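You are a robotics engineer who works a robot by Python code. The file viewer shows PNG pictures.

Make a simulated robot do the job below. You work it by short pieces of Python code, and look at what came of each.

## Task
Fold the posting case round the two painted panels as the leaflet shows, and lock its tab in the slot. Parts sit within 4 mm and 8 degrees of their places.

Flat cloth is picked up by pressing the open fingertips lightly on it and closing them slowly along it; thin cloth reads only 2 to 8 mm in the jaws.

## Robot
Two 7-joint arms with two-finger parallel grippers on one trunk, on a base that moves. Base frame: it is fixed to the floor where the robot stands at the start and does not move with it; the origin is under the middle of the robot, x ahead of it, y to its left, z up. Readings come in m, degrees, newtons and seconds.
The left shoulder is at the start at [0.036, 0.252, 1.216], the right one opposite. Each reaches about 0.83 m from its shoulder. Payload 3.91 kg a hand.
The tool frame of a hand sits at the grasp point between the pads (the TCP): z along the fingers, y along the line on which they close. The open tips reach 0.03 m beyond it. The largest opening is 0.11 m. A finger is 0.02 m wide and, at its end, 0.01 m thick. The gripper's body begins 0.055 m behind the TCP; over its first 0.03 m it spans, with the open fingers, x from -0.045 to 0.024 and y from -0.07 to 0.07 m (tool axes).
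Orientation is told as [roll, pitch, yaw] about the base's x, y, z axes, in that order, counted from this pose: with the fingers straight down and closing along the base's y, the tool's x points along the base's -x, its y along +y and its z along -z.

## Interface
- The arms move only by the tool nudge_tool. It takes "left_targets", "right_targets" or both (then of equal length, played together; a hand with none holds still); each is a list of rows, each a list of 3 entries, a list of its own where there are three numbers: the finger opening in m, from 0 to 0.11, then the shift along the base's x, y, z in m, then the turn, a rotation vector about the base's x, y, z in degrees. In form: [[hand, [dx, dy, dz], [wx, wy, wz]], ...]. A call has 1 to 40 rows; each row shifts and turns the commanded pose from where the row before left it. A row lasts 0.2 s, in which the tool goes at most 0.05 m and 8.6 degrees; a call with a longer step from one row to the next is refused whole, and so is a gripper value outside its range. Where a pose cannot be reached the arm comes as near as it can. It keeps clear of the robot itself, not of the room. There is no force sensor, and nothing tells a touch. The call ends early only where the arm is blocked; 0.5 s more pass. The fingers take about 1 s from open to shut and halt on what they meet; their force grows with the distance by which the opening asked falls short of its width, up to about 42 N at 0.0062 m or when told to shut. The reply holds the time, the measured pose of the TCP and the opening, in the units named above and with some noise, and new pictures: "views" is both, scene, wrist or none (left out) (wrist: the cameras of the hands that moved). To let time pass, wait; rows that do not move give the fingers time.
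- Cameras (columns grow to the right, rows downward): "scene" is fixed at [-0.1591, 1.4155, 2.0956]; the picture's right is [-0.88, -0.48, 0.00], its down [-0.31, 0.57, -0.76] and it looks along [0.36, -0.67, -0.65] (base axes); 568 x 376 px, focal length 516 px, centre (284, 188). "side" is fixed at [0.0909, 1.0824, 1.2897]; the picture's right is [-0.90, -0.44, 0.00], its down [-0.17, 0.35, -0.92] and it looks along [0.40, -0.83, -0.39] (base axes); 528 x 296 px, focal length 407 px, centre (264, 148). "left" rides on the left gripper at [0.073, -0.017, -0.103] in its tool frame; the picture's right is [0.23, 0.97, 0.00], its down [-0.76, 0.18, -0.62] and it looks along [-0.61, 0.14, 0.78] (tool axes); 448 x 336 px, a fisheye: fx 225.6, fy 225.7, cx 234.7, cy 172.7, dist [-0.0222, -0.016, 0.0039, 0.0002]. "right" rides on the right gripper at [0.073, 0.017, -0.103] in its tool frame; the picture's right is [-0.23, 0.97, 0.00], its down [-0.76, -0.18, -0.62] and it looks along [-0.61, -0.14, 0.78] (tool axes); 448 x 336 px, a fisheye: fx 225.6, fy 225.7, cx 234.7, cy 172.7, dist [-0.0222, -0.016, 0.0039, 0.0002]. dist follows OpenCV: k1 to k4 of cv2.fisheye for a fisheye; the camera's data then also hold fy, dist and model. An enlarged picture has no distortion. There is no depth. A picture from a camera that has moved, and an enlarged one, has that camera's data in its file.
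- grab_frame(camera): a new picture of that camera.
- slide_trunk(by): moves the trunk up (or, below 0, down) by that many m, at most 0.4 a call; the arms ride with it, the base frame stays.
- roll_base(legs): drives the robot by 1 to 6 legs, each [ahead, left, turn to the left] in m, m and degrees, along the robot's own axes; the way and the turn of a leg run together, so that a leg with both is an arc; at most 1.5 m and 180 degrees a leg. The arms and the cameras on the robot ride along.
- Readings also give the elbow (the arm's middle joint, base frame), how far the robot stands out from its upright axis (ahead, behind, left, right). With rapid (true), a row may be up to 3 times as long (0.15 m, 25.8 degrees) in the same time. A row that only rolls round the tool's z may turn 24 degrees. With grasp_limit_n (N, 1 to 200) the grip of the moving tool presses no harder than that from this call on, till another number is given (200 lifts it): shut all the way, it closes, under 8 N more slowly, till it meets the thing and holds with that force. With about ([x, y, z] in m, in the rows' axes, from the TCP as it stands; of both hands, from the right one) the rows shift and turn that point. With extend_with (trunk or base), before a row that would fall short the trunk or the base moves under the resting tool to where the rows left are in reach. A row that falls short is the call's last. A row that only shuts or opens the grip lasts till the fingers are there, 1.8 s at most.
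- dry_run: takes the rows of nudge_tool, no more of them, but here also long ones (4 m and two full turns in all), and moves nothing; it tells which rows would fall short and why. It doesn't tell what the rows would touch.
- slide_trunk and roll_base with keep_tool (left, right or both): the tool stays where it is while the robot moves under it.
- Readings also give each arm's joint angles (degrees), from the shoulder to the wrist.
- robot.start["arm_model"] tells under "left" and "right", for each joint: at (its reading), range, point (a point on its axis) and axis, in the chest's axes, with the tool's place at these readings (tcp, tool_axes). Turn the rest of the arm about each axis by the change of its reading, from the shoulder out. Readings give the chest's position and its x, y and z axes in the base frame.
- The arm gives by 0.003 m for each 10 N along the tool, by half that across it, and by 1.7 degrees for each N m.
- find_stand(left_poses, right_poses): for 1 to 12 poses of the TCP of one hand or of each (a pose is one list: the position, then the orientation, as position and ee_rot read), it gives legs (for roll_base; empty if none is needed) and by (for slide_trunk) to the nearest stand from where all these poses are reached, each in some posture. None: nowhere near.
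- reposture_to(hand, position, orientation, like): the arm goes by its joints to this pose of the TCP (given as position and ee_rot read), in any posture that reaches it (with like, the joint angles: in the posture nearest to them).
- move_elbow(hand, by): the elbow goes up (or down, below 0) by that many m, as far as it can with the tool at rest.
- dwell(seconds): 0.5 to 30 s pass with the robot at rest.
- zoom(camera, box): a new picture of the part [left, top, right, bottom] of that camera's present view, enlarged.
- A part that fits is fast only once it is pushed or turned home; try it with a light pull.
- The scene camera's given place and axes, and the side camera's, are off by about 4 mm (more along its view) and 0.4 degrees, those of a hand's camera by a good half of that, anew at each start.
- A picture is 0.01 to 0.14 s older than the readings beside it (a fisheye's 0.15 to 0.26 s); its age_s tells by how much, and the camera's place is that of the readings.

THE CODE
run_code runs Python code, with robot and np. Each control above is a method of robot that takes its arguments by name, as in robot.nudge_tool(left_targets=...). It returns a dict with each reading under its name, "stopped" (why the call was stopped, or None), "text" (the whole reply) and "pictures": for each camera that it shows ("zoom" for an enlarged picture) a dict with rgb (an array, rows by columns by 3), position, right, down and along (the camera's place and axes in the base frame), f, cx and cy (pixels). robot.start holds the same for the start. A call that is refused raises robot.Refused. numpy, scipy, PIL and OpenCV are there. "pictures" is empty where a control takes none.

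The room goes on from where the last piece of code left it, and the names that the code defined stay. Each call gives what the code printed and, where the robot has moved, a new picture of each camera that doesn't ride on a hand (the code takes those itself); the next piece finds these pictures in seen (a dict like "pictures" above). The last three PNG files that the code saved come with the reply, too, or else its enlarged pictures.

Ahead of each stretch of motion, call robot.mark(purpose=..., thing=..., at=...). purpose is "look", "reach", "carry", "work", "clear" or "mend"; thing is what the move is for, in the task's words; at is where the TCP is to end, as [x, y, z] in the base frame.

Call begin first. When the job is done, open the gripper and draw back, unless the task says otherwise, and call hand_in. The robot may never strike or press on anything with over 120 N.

Request:
begin()

```text
The code runs in /workdir/runs/start0.
time_s: 0.0
left_position: [0.4089, 0.1394, 1.1569]
left_ee_rot: [-0.1, 0.0, 0.0]
left_width: 0.1099
left_joint angles: [118.9, 36.3, -81.0, 111.4, 105.0, -101.1, 77.3]
left_elbow: [0.3147, 0.4251, 1.2778]
right_position: [0.2794, -0.1081, 1.0308]
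right_ee_rot: [0.0, -0.1, 0.0]
right_width: 0.1099
right_joint angles: [169.5, -2.1, -146.7, 138.7, -38.9, 21.1, -112.1]
right_elbow: [0.214, -0.2219, 1.5012]
trunk travel left (down, up): [-0.471, 0.043]
robot x, y, heading: [0.0015, -0.0015, -0.1]
stands out: [0.454, 0.28, 0.492, 0.315]
chest position: [0.017, 0.0004, 1.2231]
chest axes: [[0.9563, 0.0, -0.2925], [0.0, 1.0, 0.0], [0.2925, 0.0, 0.9563]]
at 0 s; pictures: scene, side
```

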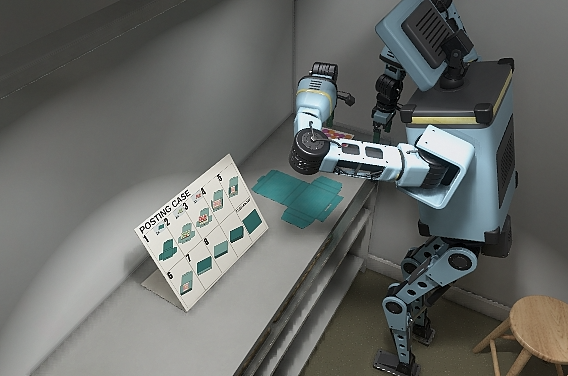

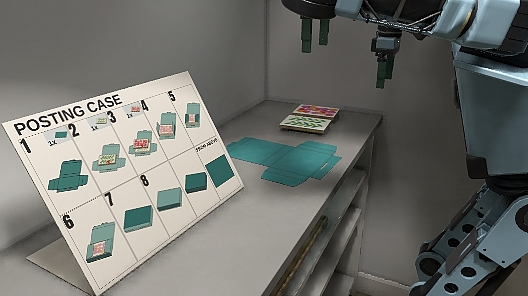

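```python
from PIL import Image
import cv2
def sv(p,name,scale=1):
    im=Image.fromarray(p['rgb'])
    if scale!=1: im=im.resize((int(im.width*scale),int(im.height*scale)),Image.LANCZOS)
    im.save(name)
print(robot.start.keys())
r=robot.zoom(camera='side',box=[0,60,260,296]); sv(r['pictures']['zoom'],'a.png'); print(r['text']); print(r['pictures']['zoom']['rgb'].shape)
r=robot.zoom(camera='side',box=[215,90,365,200]); sv(r['pictures']['zoom'],'b.png')
r=robot.zoom(camera='scene',box=[240,120,370,240]); sv(r['pictures']['zoom'],'c.png')
```

```text
dict_keys(['stopped', 'text', 'time_s', 'left_position', 'left_ee_rot', 'left_width', 'left_joint angles', 'left_elbow', 'right_position', 'right_ee_rot', 'right_width', 'right_joint angles', 'right_elbow', 'trunk travel left (down, up)', 'robot x, y, heading', 'stands out', 'chest position', 'chest axes', 'pictures', 'arm_model'])
1.25 times; it has an f, cx and cy of its own
(296, 528, 3)
at 0 s; pictures: a.png, b.png, c.png
```

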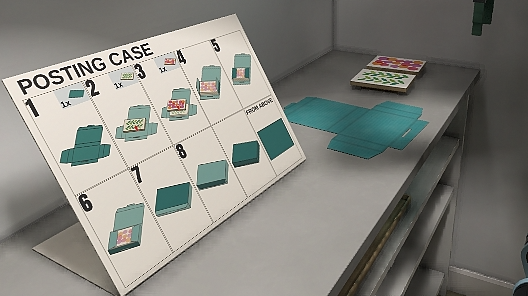

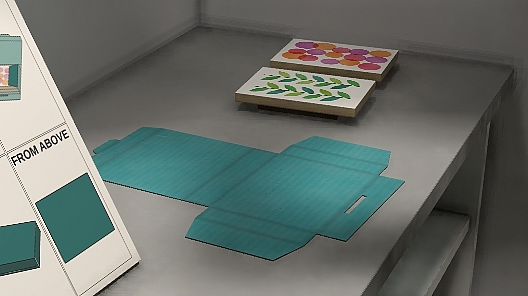

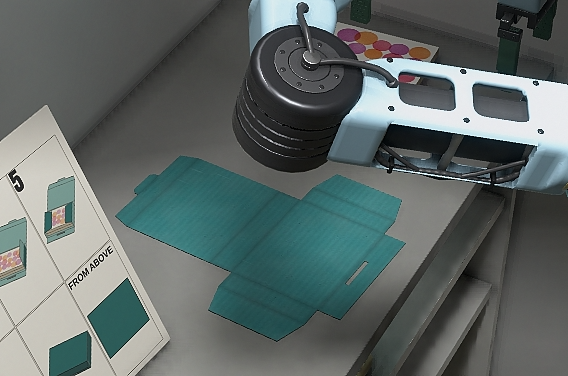

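```python
def z(cam,box,name=None,scale=1):
    r=robot.zoom(camera=cam,box=box); p=r['pictures']['zoom']
    if name: sv(p,name,scale)
    return p
def tile(ps,name,cols=2,scale=1):
    ims=[p['rgb'] if isinstance(p,dict) else p for p in ps]
    h=max(i.shape[0] for i in ims); w=max(i.shape[1] for i in ims)
    rows=(len(ims)+cols-1)//cols
    out=np.zeros((rows*h,cols*w,3),np.uint8)
    for k,i in enumerate(ims): out[(k//cols)*h:(k//cols)*h+i.shape[0],(k%cols)*w:(k%cols)*w+i.shape[1]]=i
    im=Image.fromarray(out)
    if scale!=1: im=im.resize((int(im.width*scale),int(im.height*scale)),Image.LANCZOS)
    im.save(name)
def zc(cam,c,w,name=None,scale=1):
    asp={'side':296/528,'scene':376/568,'left':0.75,'right':0.75}[cam]
    return z(cam,[c[0]-w/2,c[1]-w*asp/2,c[0]+w/2,c[1]+w*asp/2],name,scale)
ps=[zc('side',c,88) for c in [(68,172),(108,152),(143,138),(183,120)]]
tile(ps,'a.png',2,1.5)
ps=[zc('side',c,88) for c in [(100,240),(138,215),(170,198),(208,175)]]
tile(ps,'b.png',2,1.5)
```

```text
at 0 s; pictures: a.png, b.png
```

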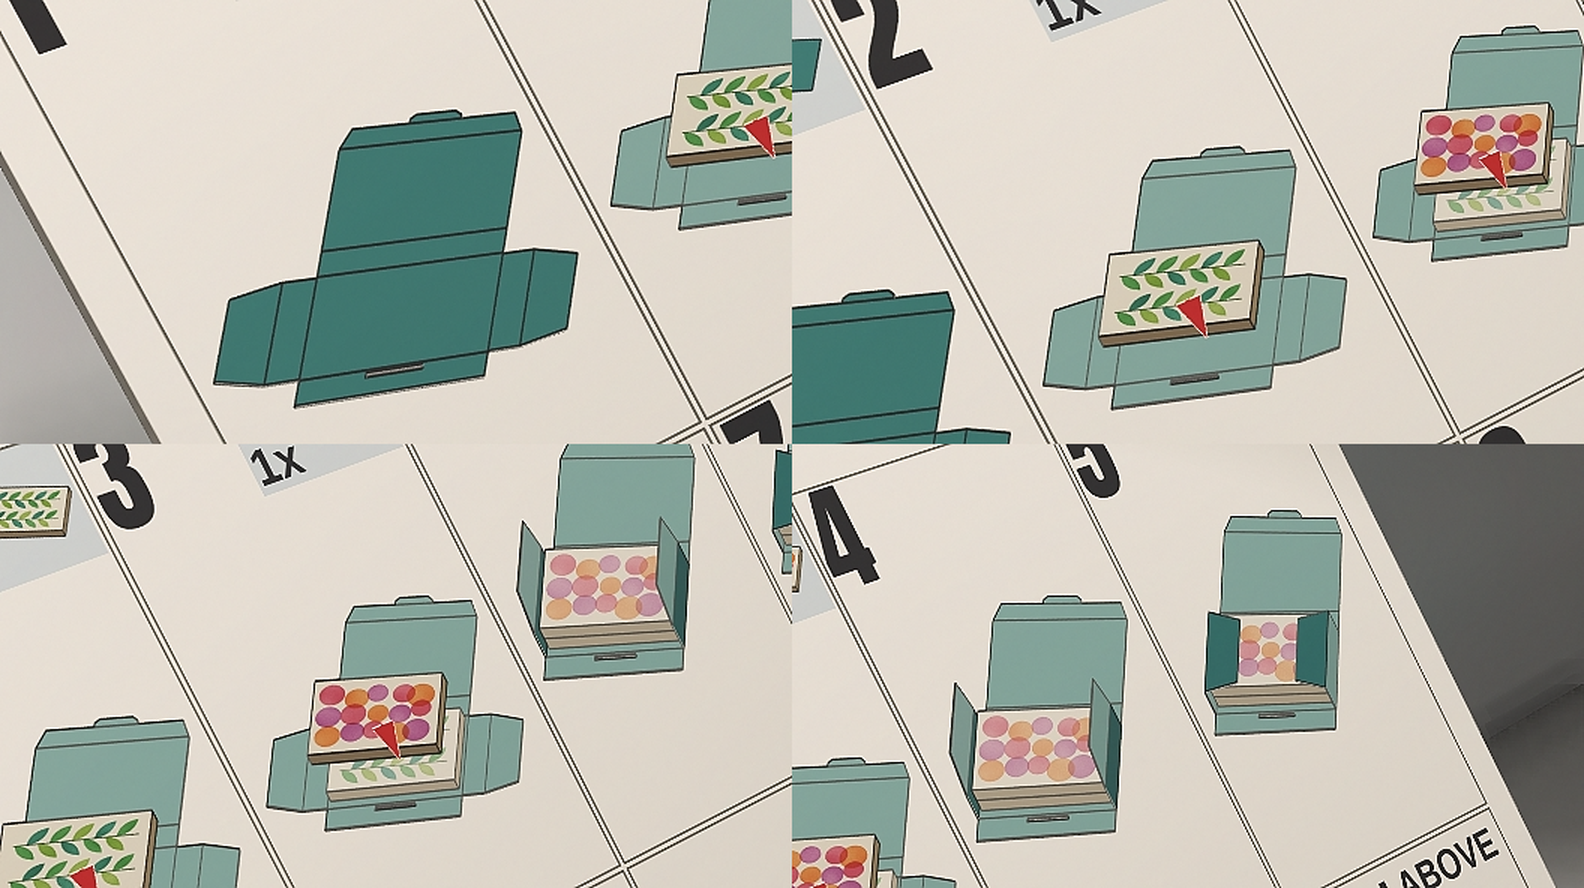

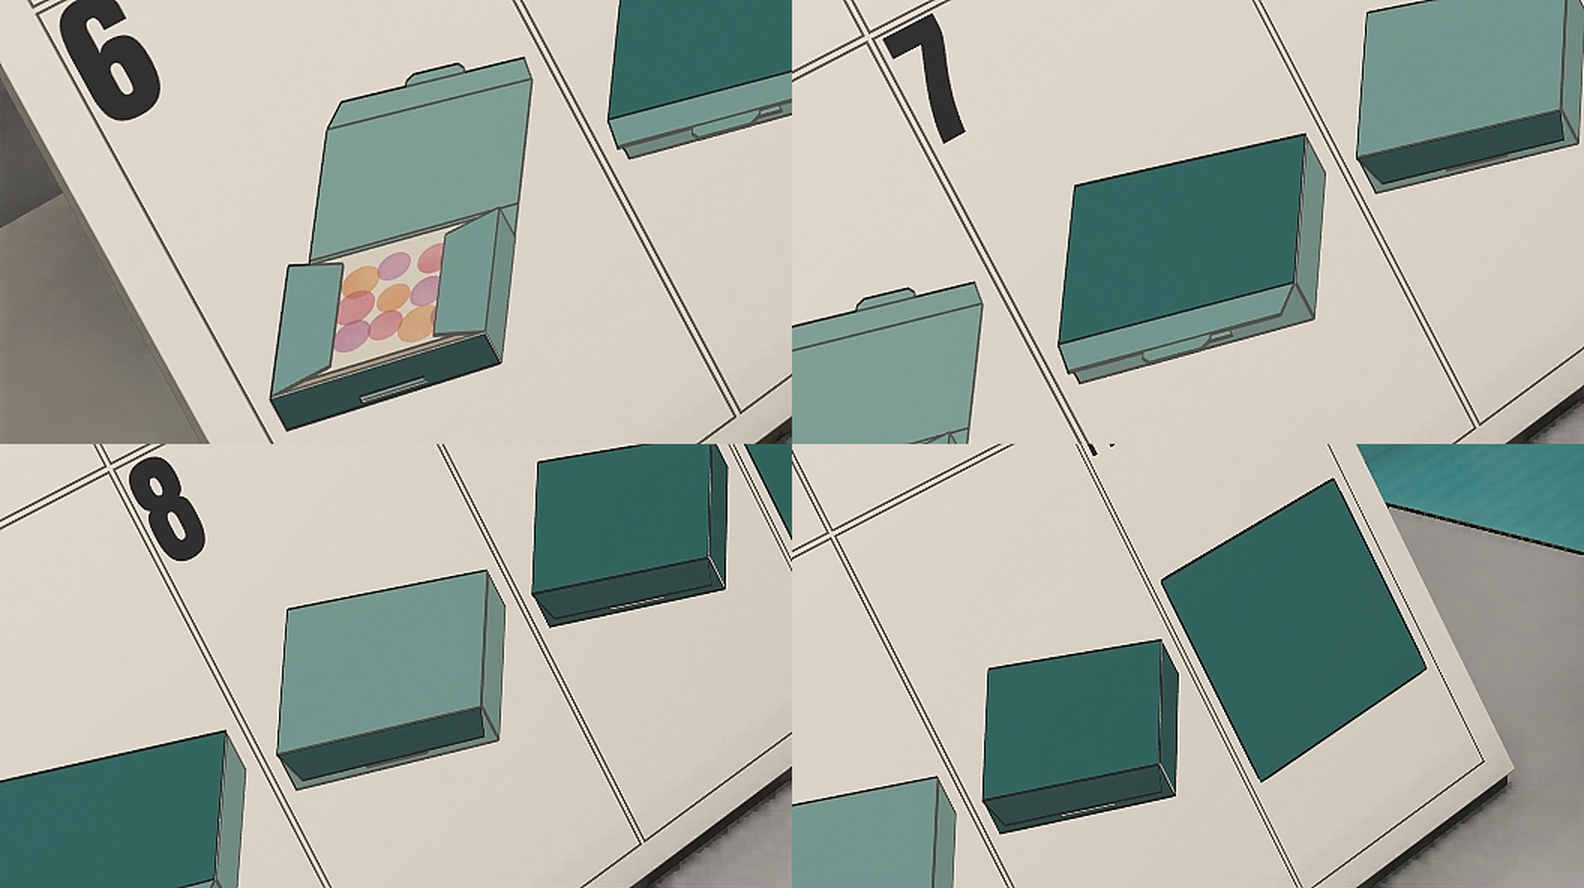

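```python
L=robot.grab_frame(camera='left')['pictures']['left']; R=robot.grab_frame(camera='right')['pictures']['right']
tile([L,R],'a.png',2,2)
for p in (L,R): print({k:v for k,v in p.items() if k!='rgb'})
ps=[zc('side',c,50) for c in [(100,250),(138,220),(170,203),(196,188)]]
tile(ps,'b.png',2,1.5)
print(robot.start['arm_model'])
print({k:v for k,v in robot.start['pictures']['side'].items() if k!='rgb'})
```

```text
{'position': array([0.3362, 0.1217, 1.2592]), 'right': array([-0.2272,  0.9738, -0.002 ]), 'down': array([0.7626, 0.1792, 0.6216]), 'along': array([ 0.6057,  0.1397, -0.7834]), 'f': 225.6, 'cx': 234.7, 'cy': 172.7, 'fy': 225.7, 'dist': array([-0.0222, -0.016 ,  0.0039,  0.0002]), 'model': 'fisheye', 'age_s': 0.207}
{'position': array([ 0.2055, -0.0905,  1.1329]), 'right': array([2.284e-01, 9.736e-01, 2.000e-04]), 'down': array([ 0.7607, -0.1786,  0.6241]), 'along': array([ 0.6077, -0.1424, -0.7813]), 'f': 225.6, 'cx': 234.7, 'cy': 172.7, 'fy': 225.7, 'dist': array([-0.0222, -0.016 ,  0.0039,  0.0002]), 'model': 'fisheye', 'age_s': 0.196}
{'left': {'at': [118.87, 36.32, -81.04, 111.41, 105.02, -101.08, 77.31], 'range': [[-66.0, 170.0], [-23.0, 147.0], [-147.0, 147.0], [2.0, 144.0], [-164.0, 164.0], [-115.0, 115.0], [-172.0, 172.0]], 'point': [[0.02, 0.182, 0.0], [0.02, 0.252, 0.0], [0.0905, 0.3111, 0.0388], [0.268, 0.4252, 0.142], [0.3071, 0.339, 0.1819], [0.3383, 0.139, 0.2337], [0.3544, 0.1389, 0.1811]], 'axis': [[0.0, -1.0, 0.0], [-0.4828, 0.0, 0.8757], [-0.7056, -0.5922, -0.389], [0.5577, -0.1255, -0.8205], [-0.1494, 0.9572, -0.248], [-0.9331, -0.2194, -0.2849], [-0.2923, 0.0013, 0.9563]], 'slides': [False, False, False, False, False, False, False], 'tcp': [0.3939, 0.1388, 0.052], 'tool_axes': [[-0.9563, 0.0003, -0.2923], [0.0006, 1.0, -0.0012], [0.2923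, -0.0013, -0.9563]]}, 'right': {'at': [169.53, -2.14, -146.68, 138.75, -38.87, 21.08, -112.05], 'range': [[-66.0, 170.0], [-23.0, 147.0], [-147.0, 147.0], [2.0, 144.0], [-164.0, 164.0], [-115.0, 115.0], [-172.0, 172.0]], 'point': [[0.02, -0.182, 0.0], [0.02, -0.252, 0.0], [0.0381, -0.2483, 0.0981], [0.105, -0.2231, 0.3219], [0.1666, -0.1772, 0.2537], [0.2508, -0.1074, 0.0756], [0.2669, -0.1074, 0.023]], 'axis': [[0.0, -1.0, 0.0], [0.9833, 0.0, -0.1818], [0.1817, 0.0373, 0.9827], [-0.5458, 0.835, 0.0692], [0.4028, 0.3339, -0.8522], [-0.8861, 0.3757, -0.2716], [0.2933, 0.0007, -0.956]], 'slides': [False, False, False, False, False, False, False], 'tcp': [0.3065, -0.1073, -0.106], 'tool_axes': [[-0.956, 0.0003, -0.2933], [0.0, 1.0, 0.0008], [0.2933, 0.0007, -0.956]]}}
{'position': array([0.0909, 1.0824, 1.2897]), 'right': array([-0.8985, -0.4389,  0.    ]), 'down': array([-0.1713,  0.3508, -0.9206]), 'along': array([ 0.4041, -0.8272, -0.3904]), 'f': 406.6, 'cx': 264.0, 'cy': 148.0, 'age_s': 0.049}
at 0 s; pictures: a.png, b.png
```

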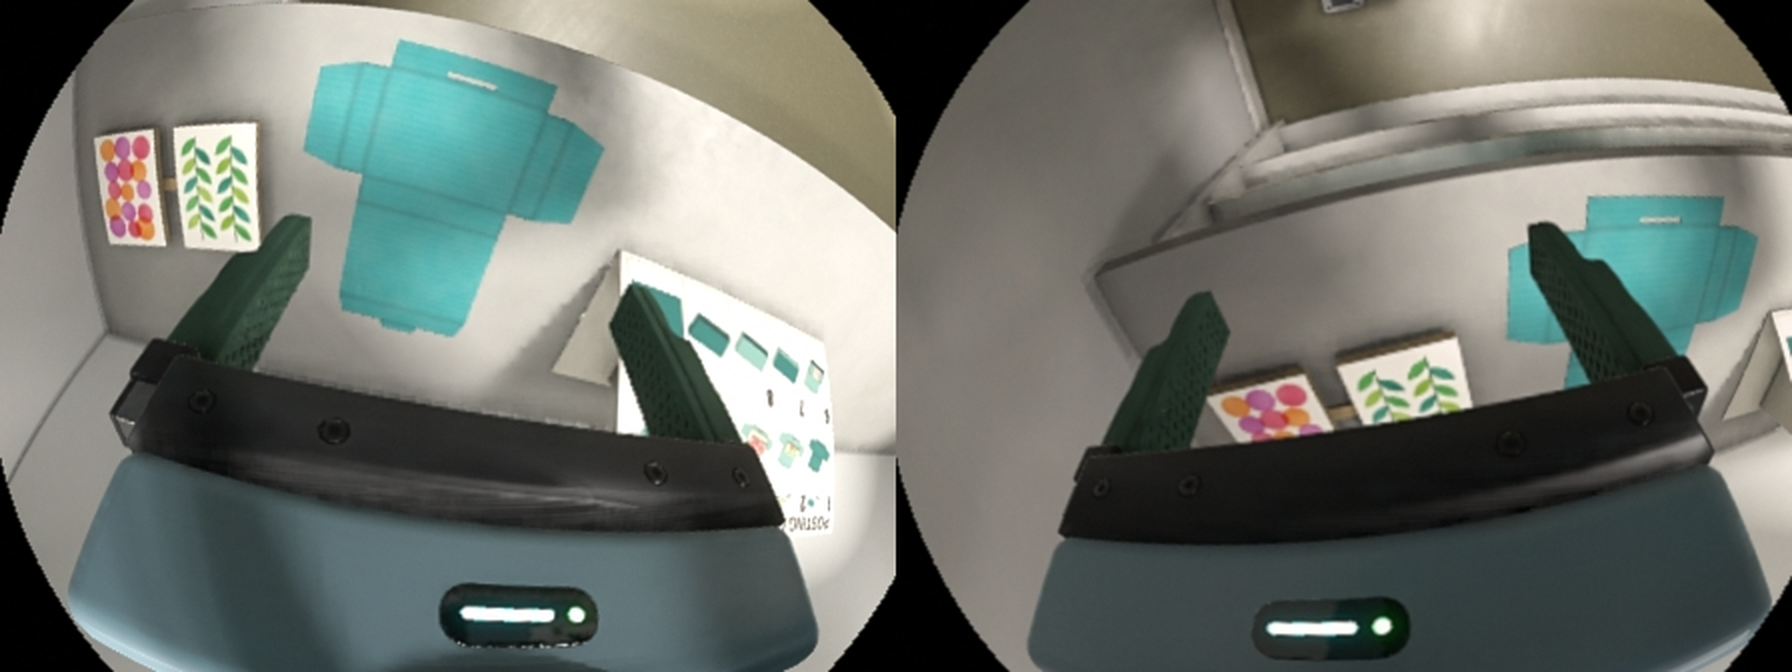

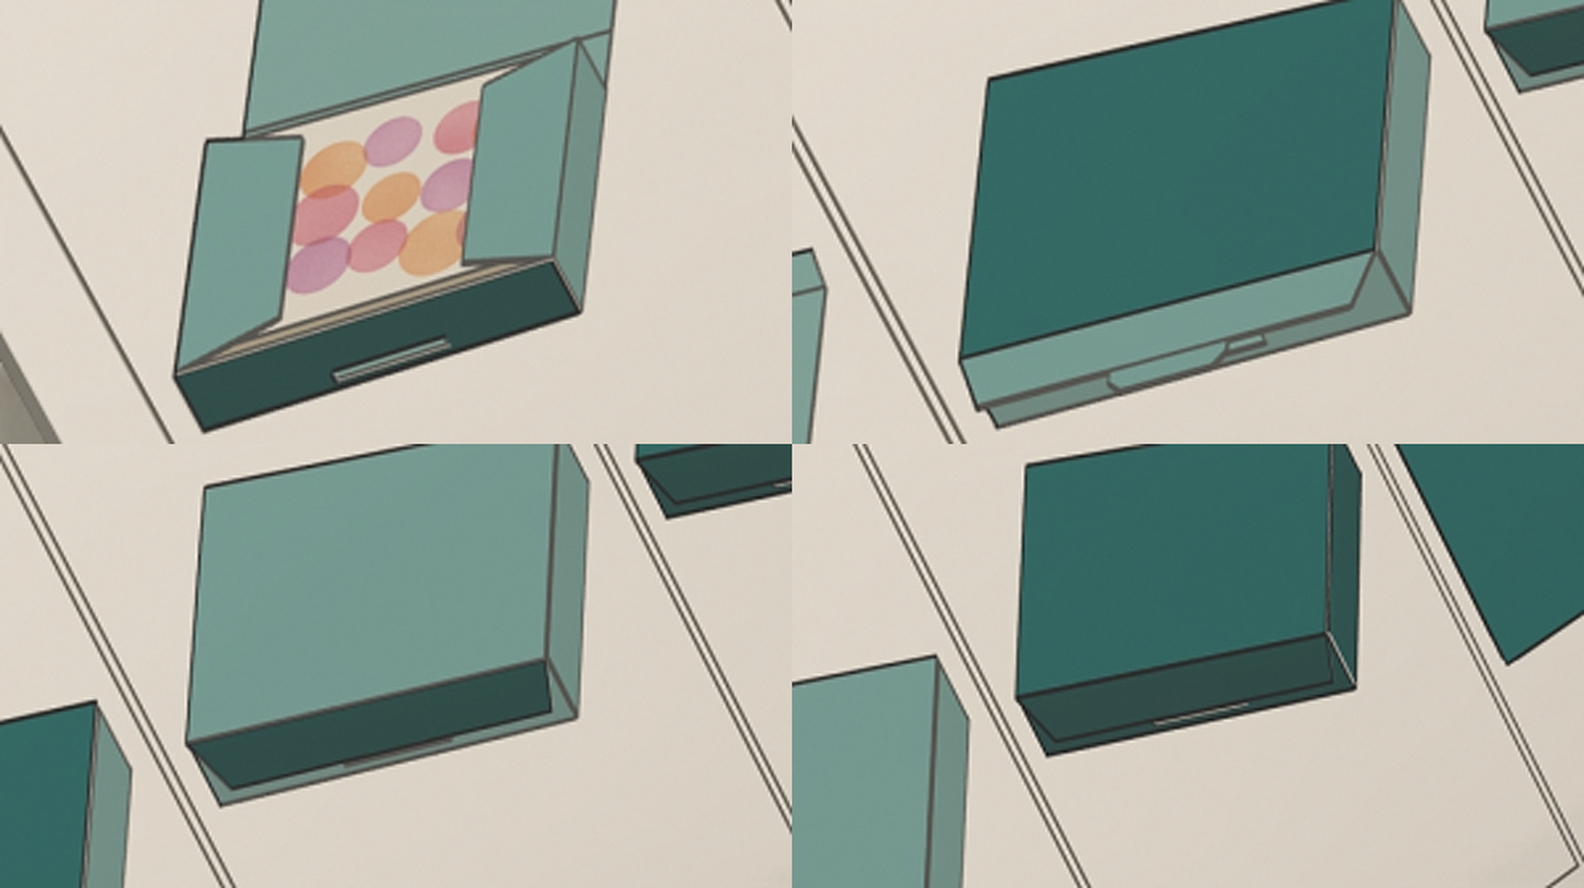

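```python
ZL=z('left',[125,0,325,180],'a.png',3)
ZLp=z('left',[30,40,160,140],'b.png',3)
for p in (ZL,ZLp): print({k:v for k,v in p.items() if k!='rgb'}, p['rgb'].shape)
```

```text
{'position': array([0.3362, 0.1217, 1.2592]), 'right': array([-0.2272,  0.9738, -0.002 ]), 'down': array([0.7626, 0.1792, 0.6216]), 'along': array([ 0.6057,  0.1397, -0.7834]), 'f': 346.7, 'cx': 251.0, 'cy': 415.4, 'age_s': 0.207} (448, 448, 3)
{'position': array([0.3362, 0.1217, 1.2592]), 'right': array([-0.2272,  0.9738, -0.002 ]), 'down': array([0.7626, 0.1792, 0.6216]), 'along': array([ 0.6057,  0.1397, -0.7834]), 'f': 224.8, 'cx': 482.0, 'cy': 482.0, 'age_s': 0.207} (448, 448, 3)
at 0 s; pictures: a.png, b.png
```

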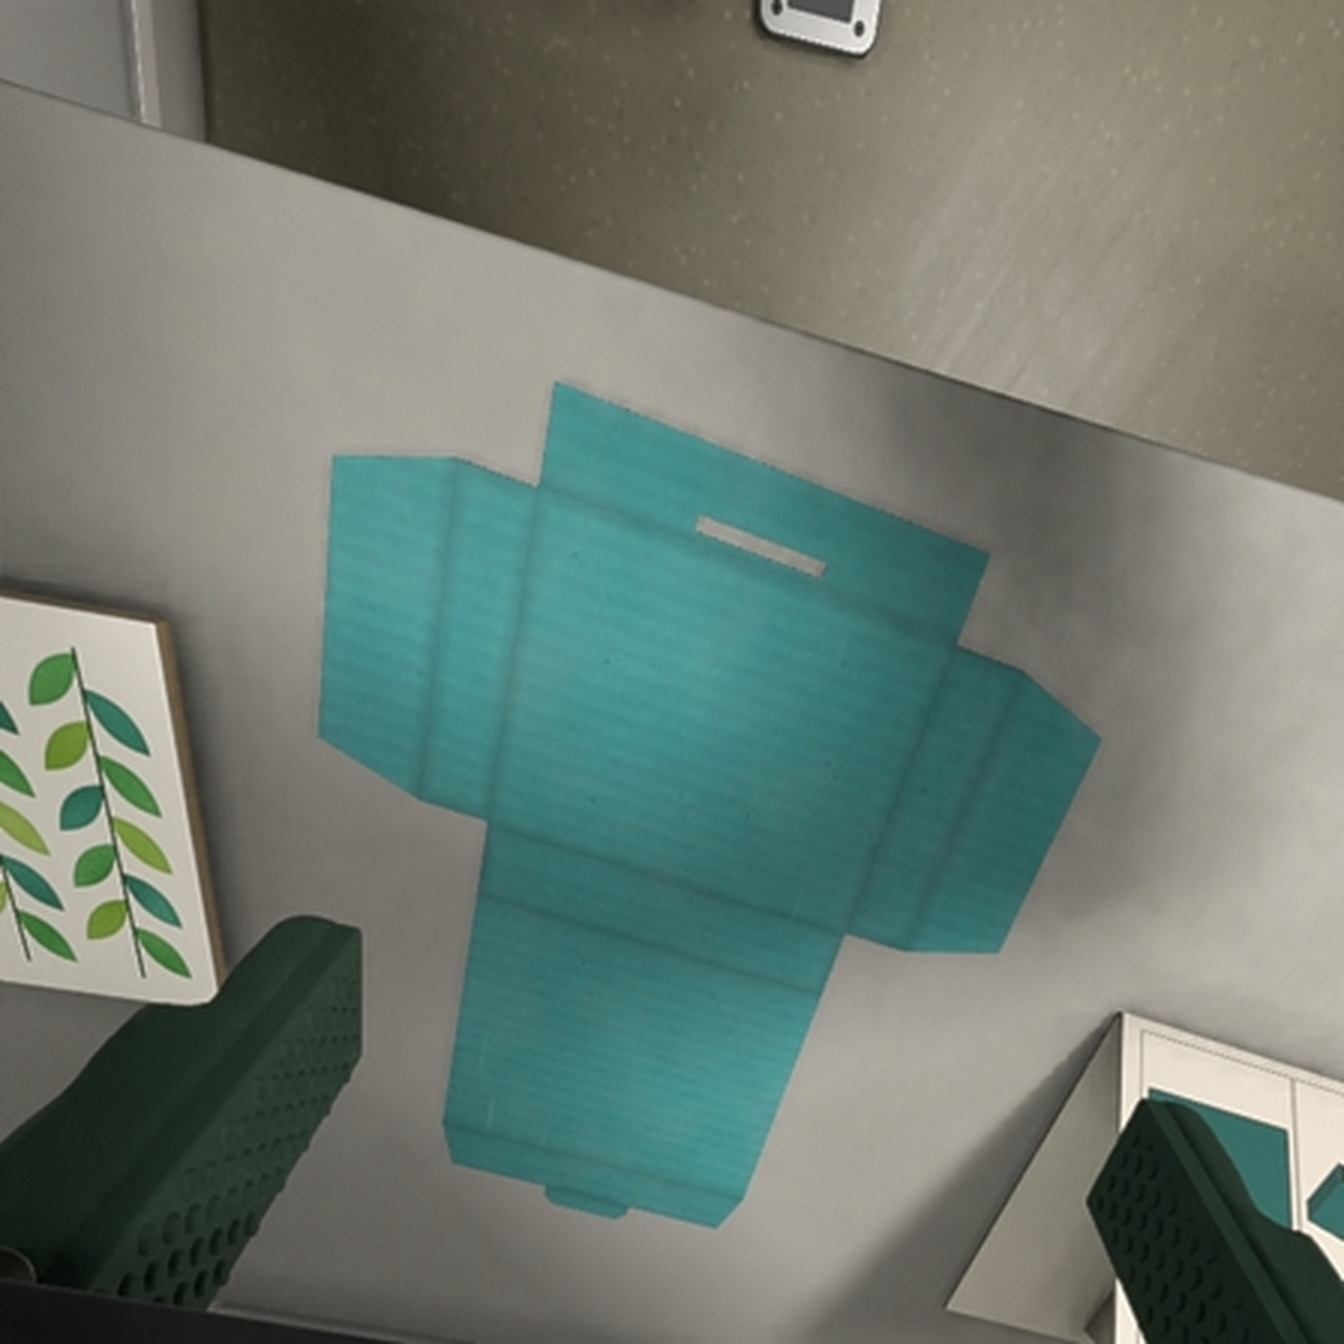

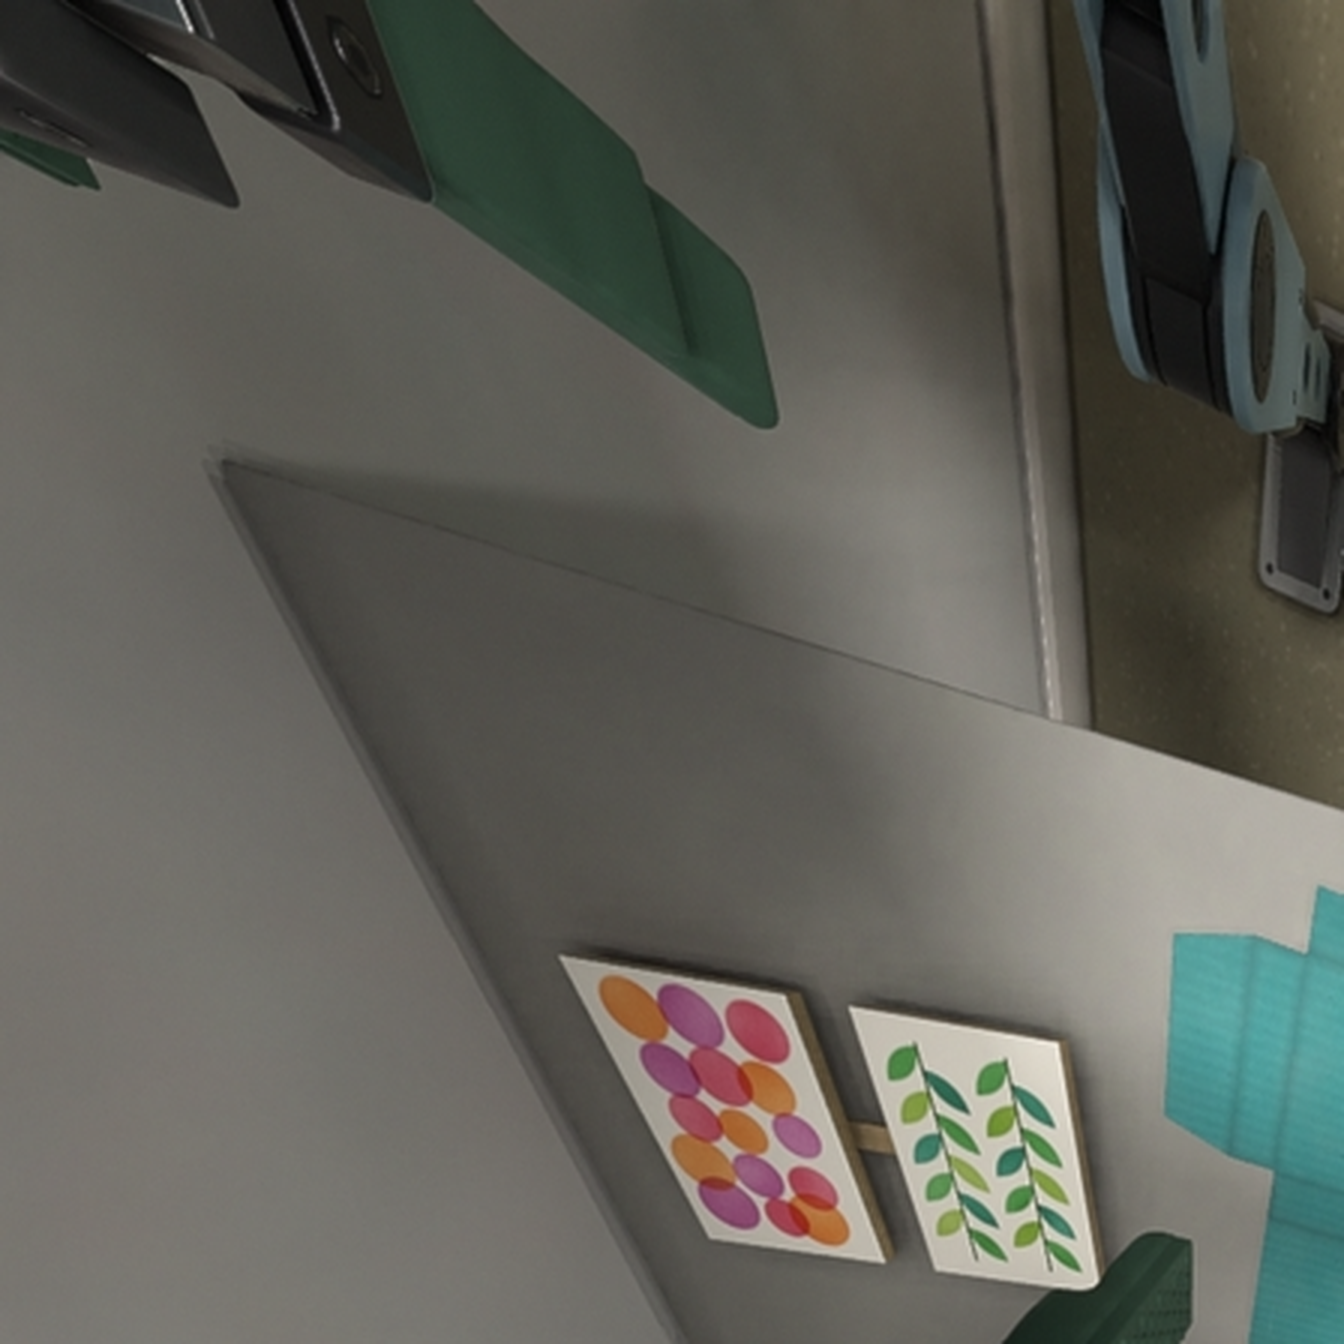

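```python
def ray(p,u,v):
    x=(u-p['cx'])/p['f']; y=(v-p['cy'])/p.get('fy',p['f'])
    if p.get('model')=='fisheye':
        pt=cv2.fisheye.undistortPoints(np.array([[[u,v]]],float),np.array([[p['f'],0,p['cx']],[0,p['fy'],p['cy']],[0,0,1]]),np.array(p['dist']))[0,0]
        x,y=pt
    d=np.array(p['along'])+x*np.array(p['right'])+y*np.array(p['down'])
    return np.array(p['position']),d/np.linalg.norm(d)
def proj(p,X):
    X=np.atleast_2d(X)-np.array(p['position'])
    c=np.stack([X@p['right'],X@p['down'],X@p['along']],1)
    if p.get('model')=='fisheye':
        r=np.hypot(c[:,0],c[:,1]); th=np.arctan2(r,c[:,2]); k=p['dist']
        td=th*(1+k[0]*th**2+k[1]*th**4+k[2]*th**6+k[3]*th**8)
        return np.stack([p['cx']+p['f']*td*c[:,0]/r,p['cy']+p['fy']*td*c[:,1]/r],1)
    return np.stack([p['cx']+p['f']*c[:,0]/c[:,2],p['cy']+p['f']*c[:,1]/c[:,2]],1)
def onz(p,u,v,zz):
    o,d=ray(p,u,v); return o+d*(zz-o[2])/d[2]
def tri(obs):
    A=np.zeros((3,3));b=np.zeros(3)
    rs=[ray(*o) for o in obs]
    for o,d in rs:
        M=np.eye(3)-np.outer(d,d);A+=M;b+=M@o
    X=np.linalg.solve(A,b)
    return X,[np.linalg.norm(np.cross(X-o,d)) for o,d in rs]
np.set_printoptions(precision=4,suppress=True,linewidth=150)
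S1=zc('side',(290,158),120,'a.png',3)
S2=zc('side',(310,118),80,'b.png',3)
C1=zc('scene',(298,198),110,'c.png',3)
```

```text
at 0 s; pictures: a.png, b.png, c.png
```

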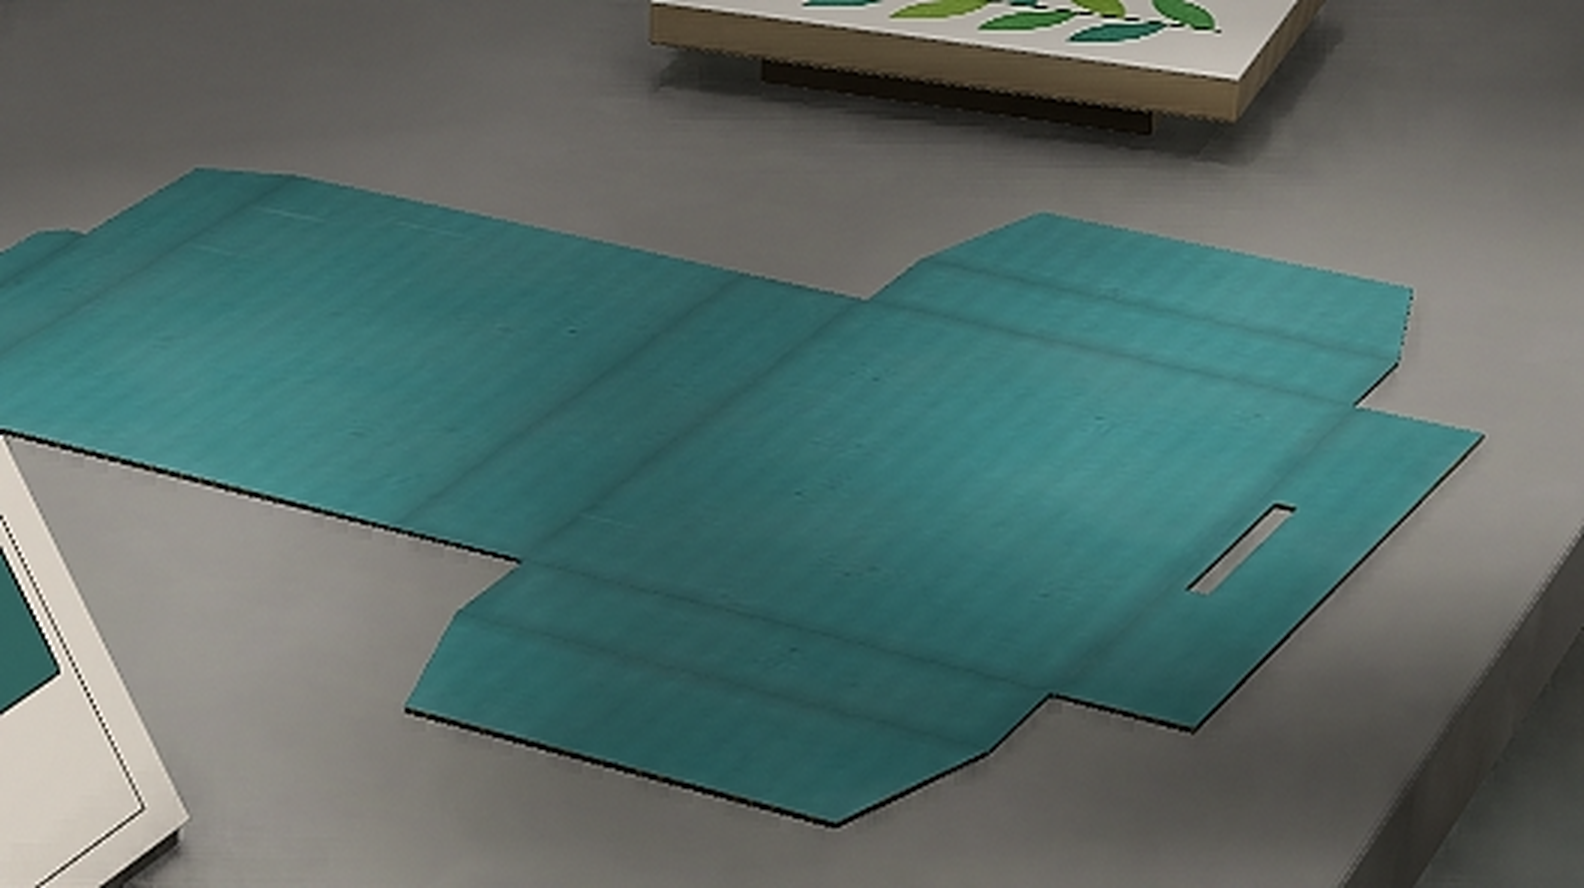

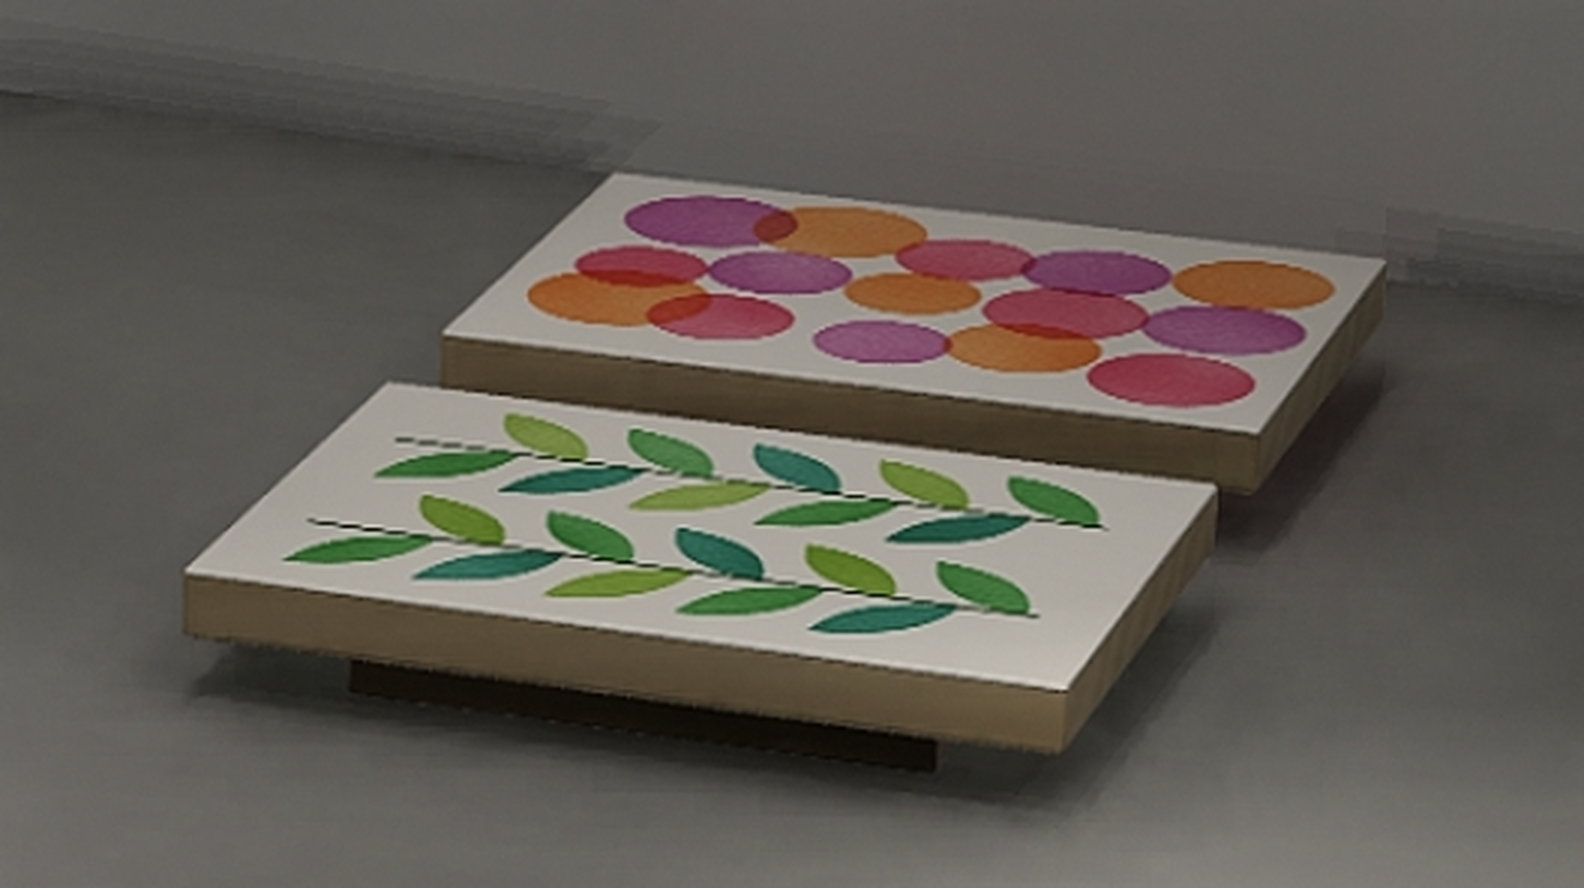

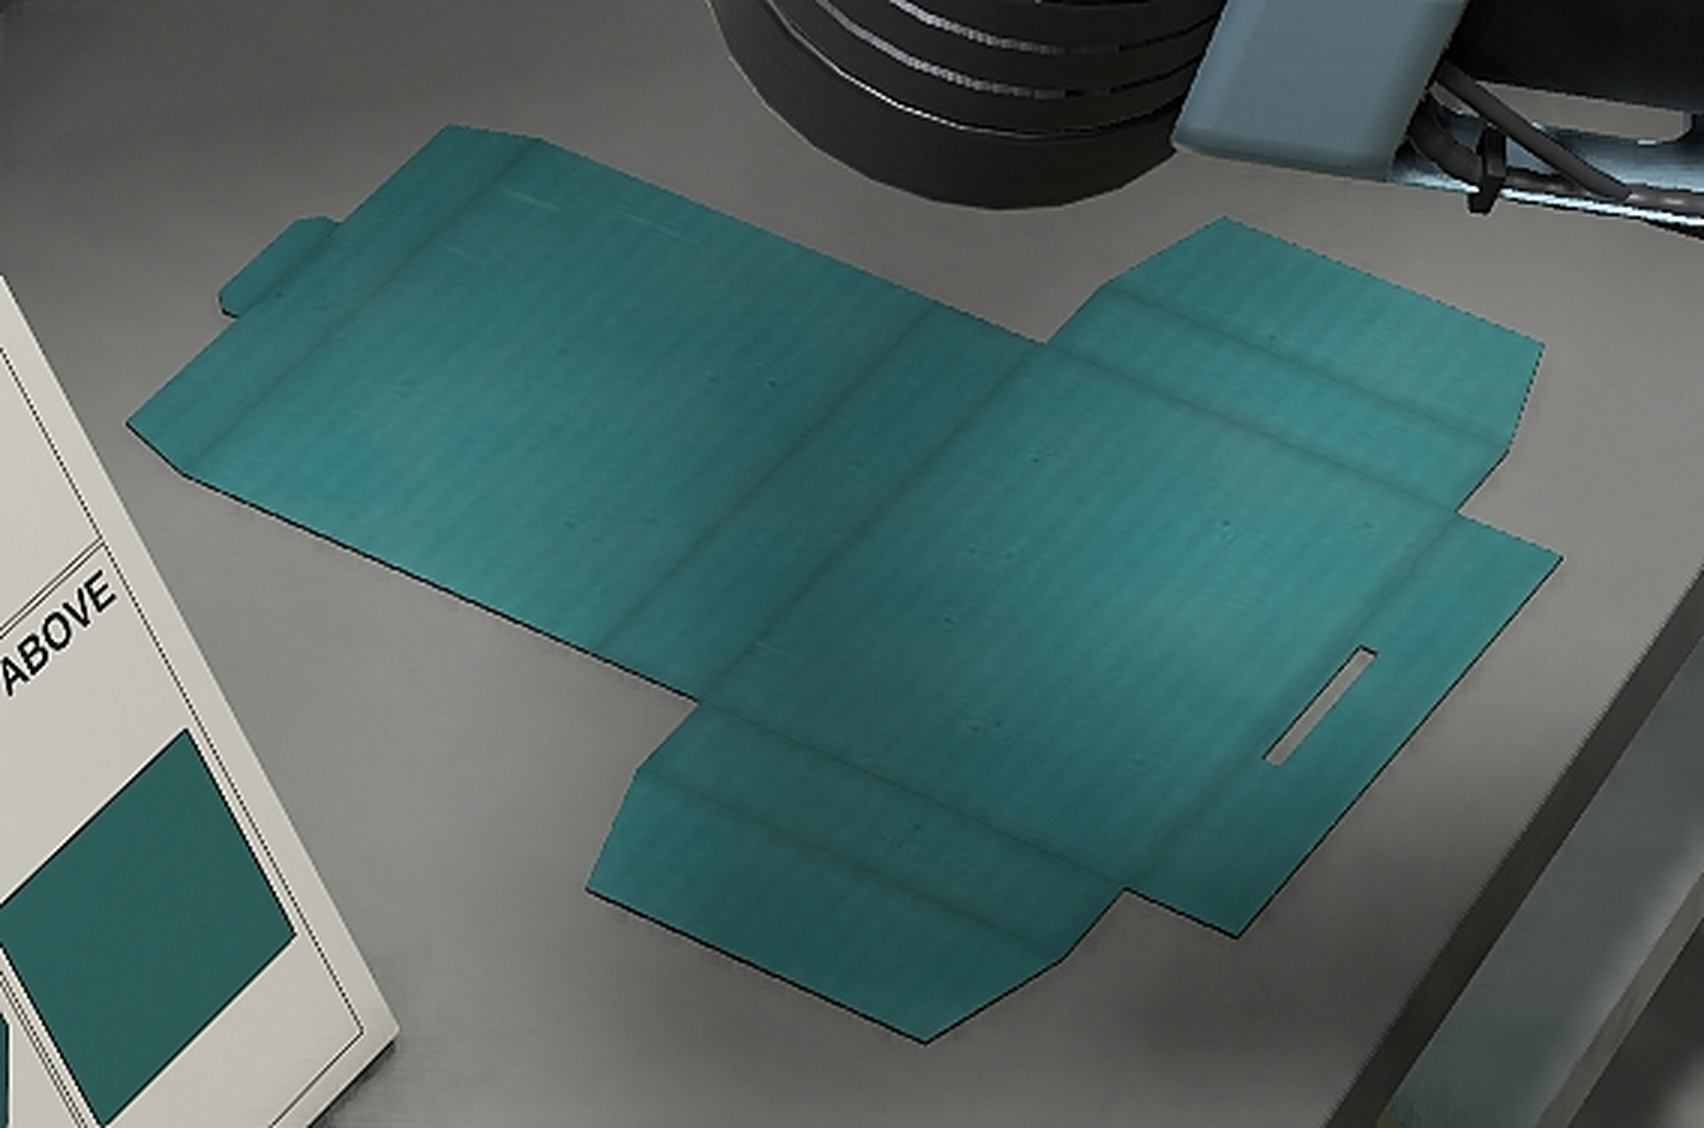

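```python
ZR=z('right',[295,88,435,180],'a.png',3)
ZRp=z('right',[150,150,300,230],'b.png',3)
ZLp2=z('left',[45,58,135,130],'c.png',3)
for p in (ZR,ZRp,ZLp2): print(p['f'],p['cx'],p['cy'],p['rgb'].shape)
pts={ # ZL, S1, C1
'fwR':((555,381),(1484,433),(1562,556)),
'fwL':((990,553),(1195,727),(1237,935)),
'bFR':((539,487),(1354,405),(1457,512)),
'bFL':((959,646),(1051,692),(1125,886)),
'bBR':((487,822),(868,299),(1046,343)),
'bBL':((845,935),(522,560),(699,700)),
'RfF':((333,457),(1413,289),(1545,344)),
'RfB':((319,737),(1041,212),(1225,216)),
'LfF':((1101,739),(836,822),(926,1041)),
'LfB':((1000,952),(405,707),(586,887)),
'lipR':((453,1162),(197,168),(447,124)),
}
for k,(a,b,c) in pts.items():
    X,e=tri([(ZL,a[0]/3,a[1]/3),(S1,b[0]/3,b[1]/3),(C1,c[0]/3,c[1]/3)])
    X2,e2=tri([(ZL,a[0]/3,a[1]/3),(S1,b[0]/3,b[1]/3)])
    print(k,X,np.array(e),X2)
```

```text
388.5 -106.8 331.9 (448, 448, 3)
628.8 255.3 171.0 (448, 448, 3)
493.8 686.4 482.2 (448, 448, 3)
fwR [0.3402 0.0534 0.8274] [0.0036 0.0098 0.0124] [0.3445 0.0574 0.824 ]
fwL [0.3524 0.2066 0.8267] [0.0025 0.0097 0.011 ] [0.3563 0.2109 0.8227]
bFR [0.3689 0.0513 0.8276] [0.0036 0.0102 0.0128] [0.3735 0.0552 0.8237]
bFL [0.3814 0.2057 0.8276] [0.0025 0.01   0.0114] [0.3856 0.2101 0.823 ]
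bBR [0.4832 0.0427 0.8281] [0.003  0.011  0.0129] [0.4889 0.0455 0.8223]
bBL [0.4963 0.1965 0.8272] [0.0021 0.0108 0.0113] [0.5015 0.2006 0.8214]
RfF [ 0.3761 -0.0168  0.8271] [0.0042 0.0102 0.0134] [ 0.3809 -0.0126  0.8237]
RfB [ 0.4661 -0.0227  0.8282] [0.0037 0.0111 0.0136] [ 0.4717 -0.0198  0.8229]
LfF [0.3991 0.2701 0.8264] [0.002  0.01   0.0108] [0.4031 0.2749 0.822 ]
LfB [0.4887 0.2643 0.8271] [0.002  0.0108 0.0109] [0.4935 0.2691 0.8216]
lipR [0.6546 0.0385 0.8282] [0.0034 0.012  0.0129] [0.6626 0.0402 0.8205]
at 0 s; pictures: a.png, b.png, c.png
```

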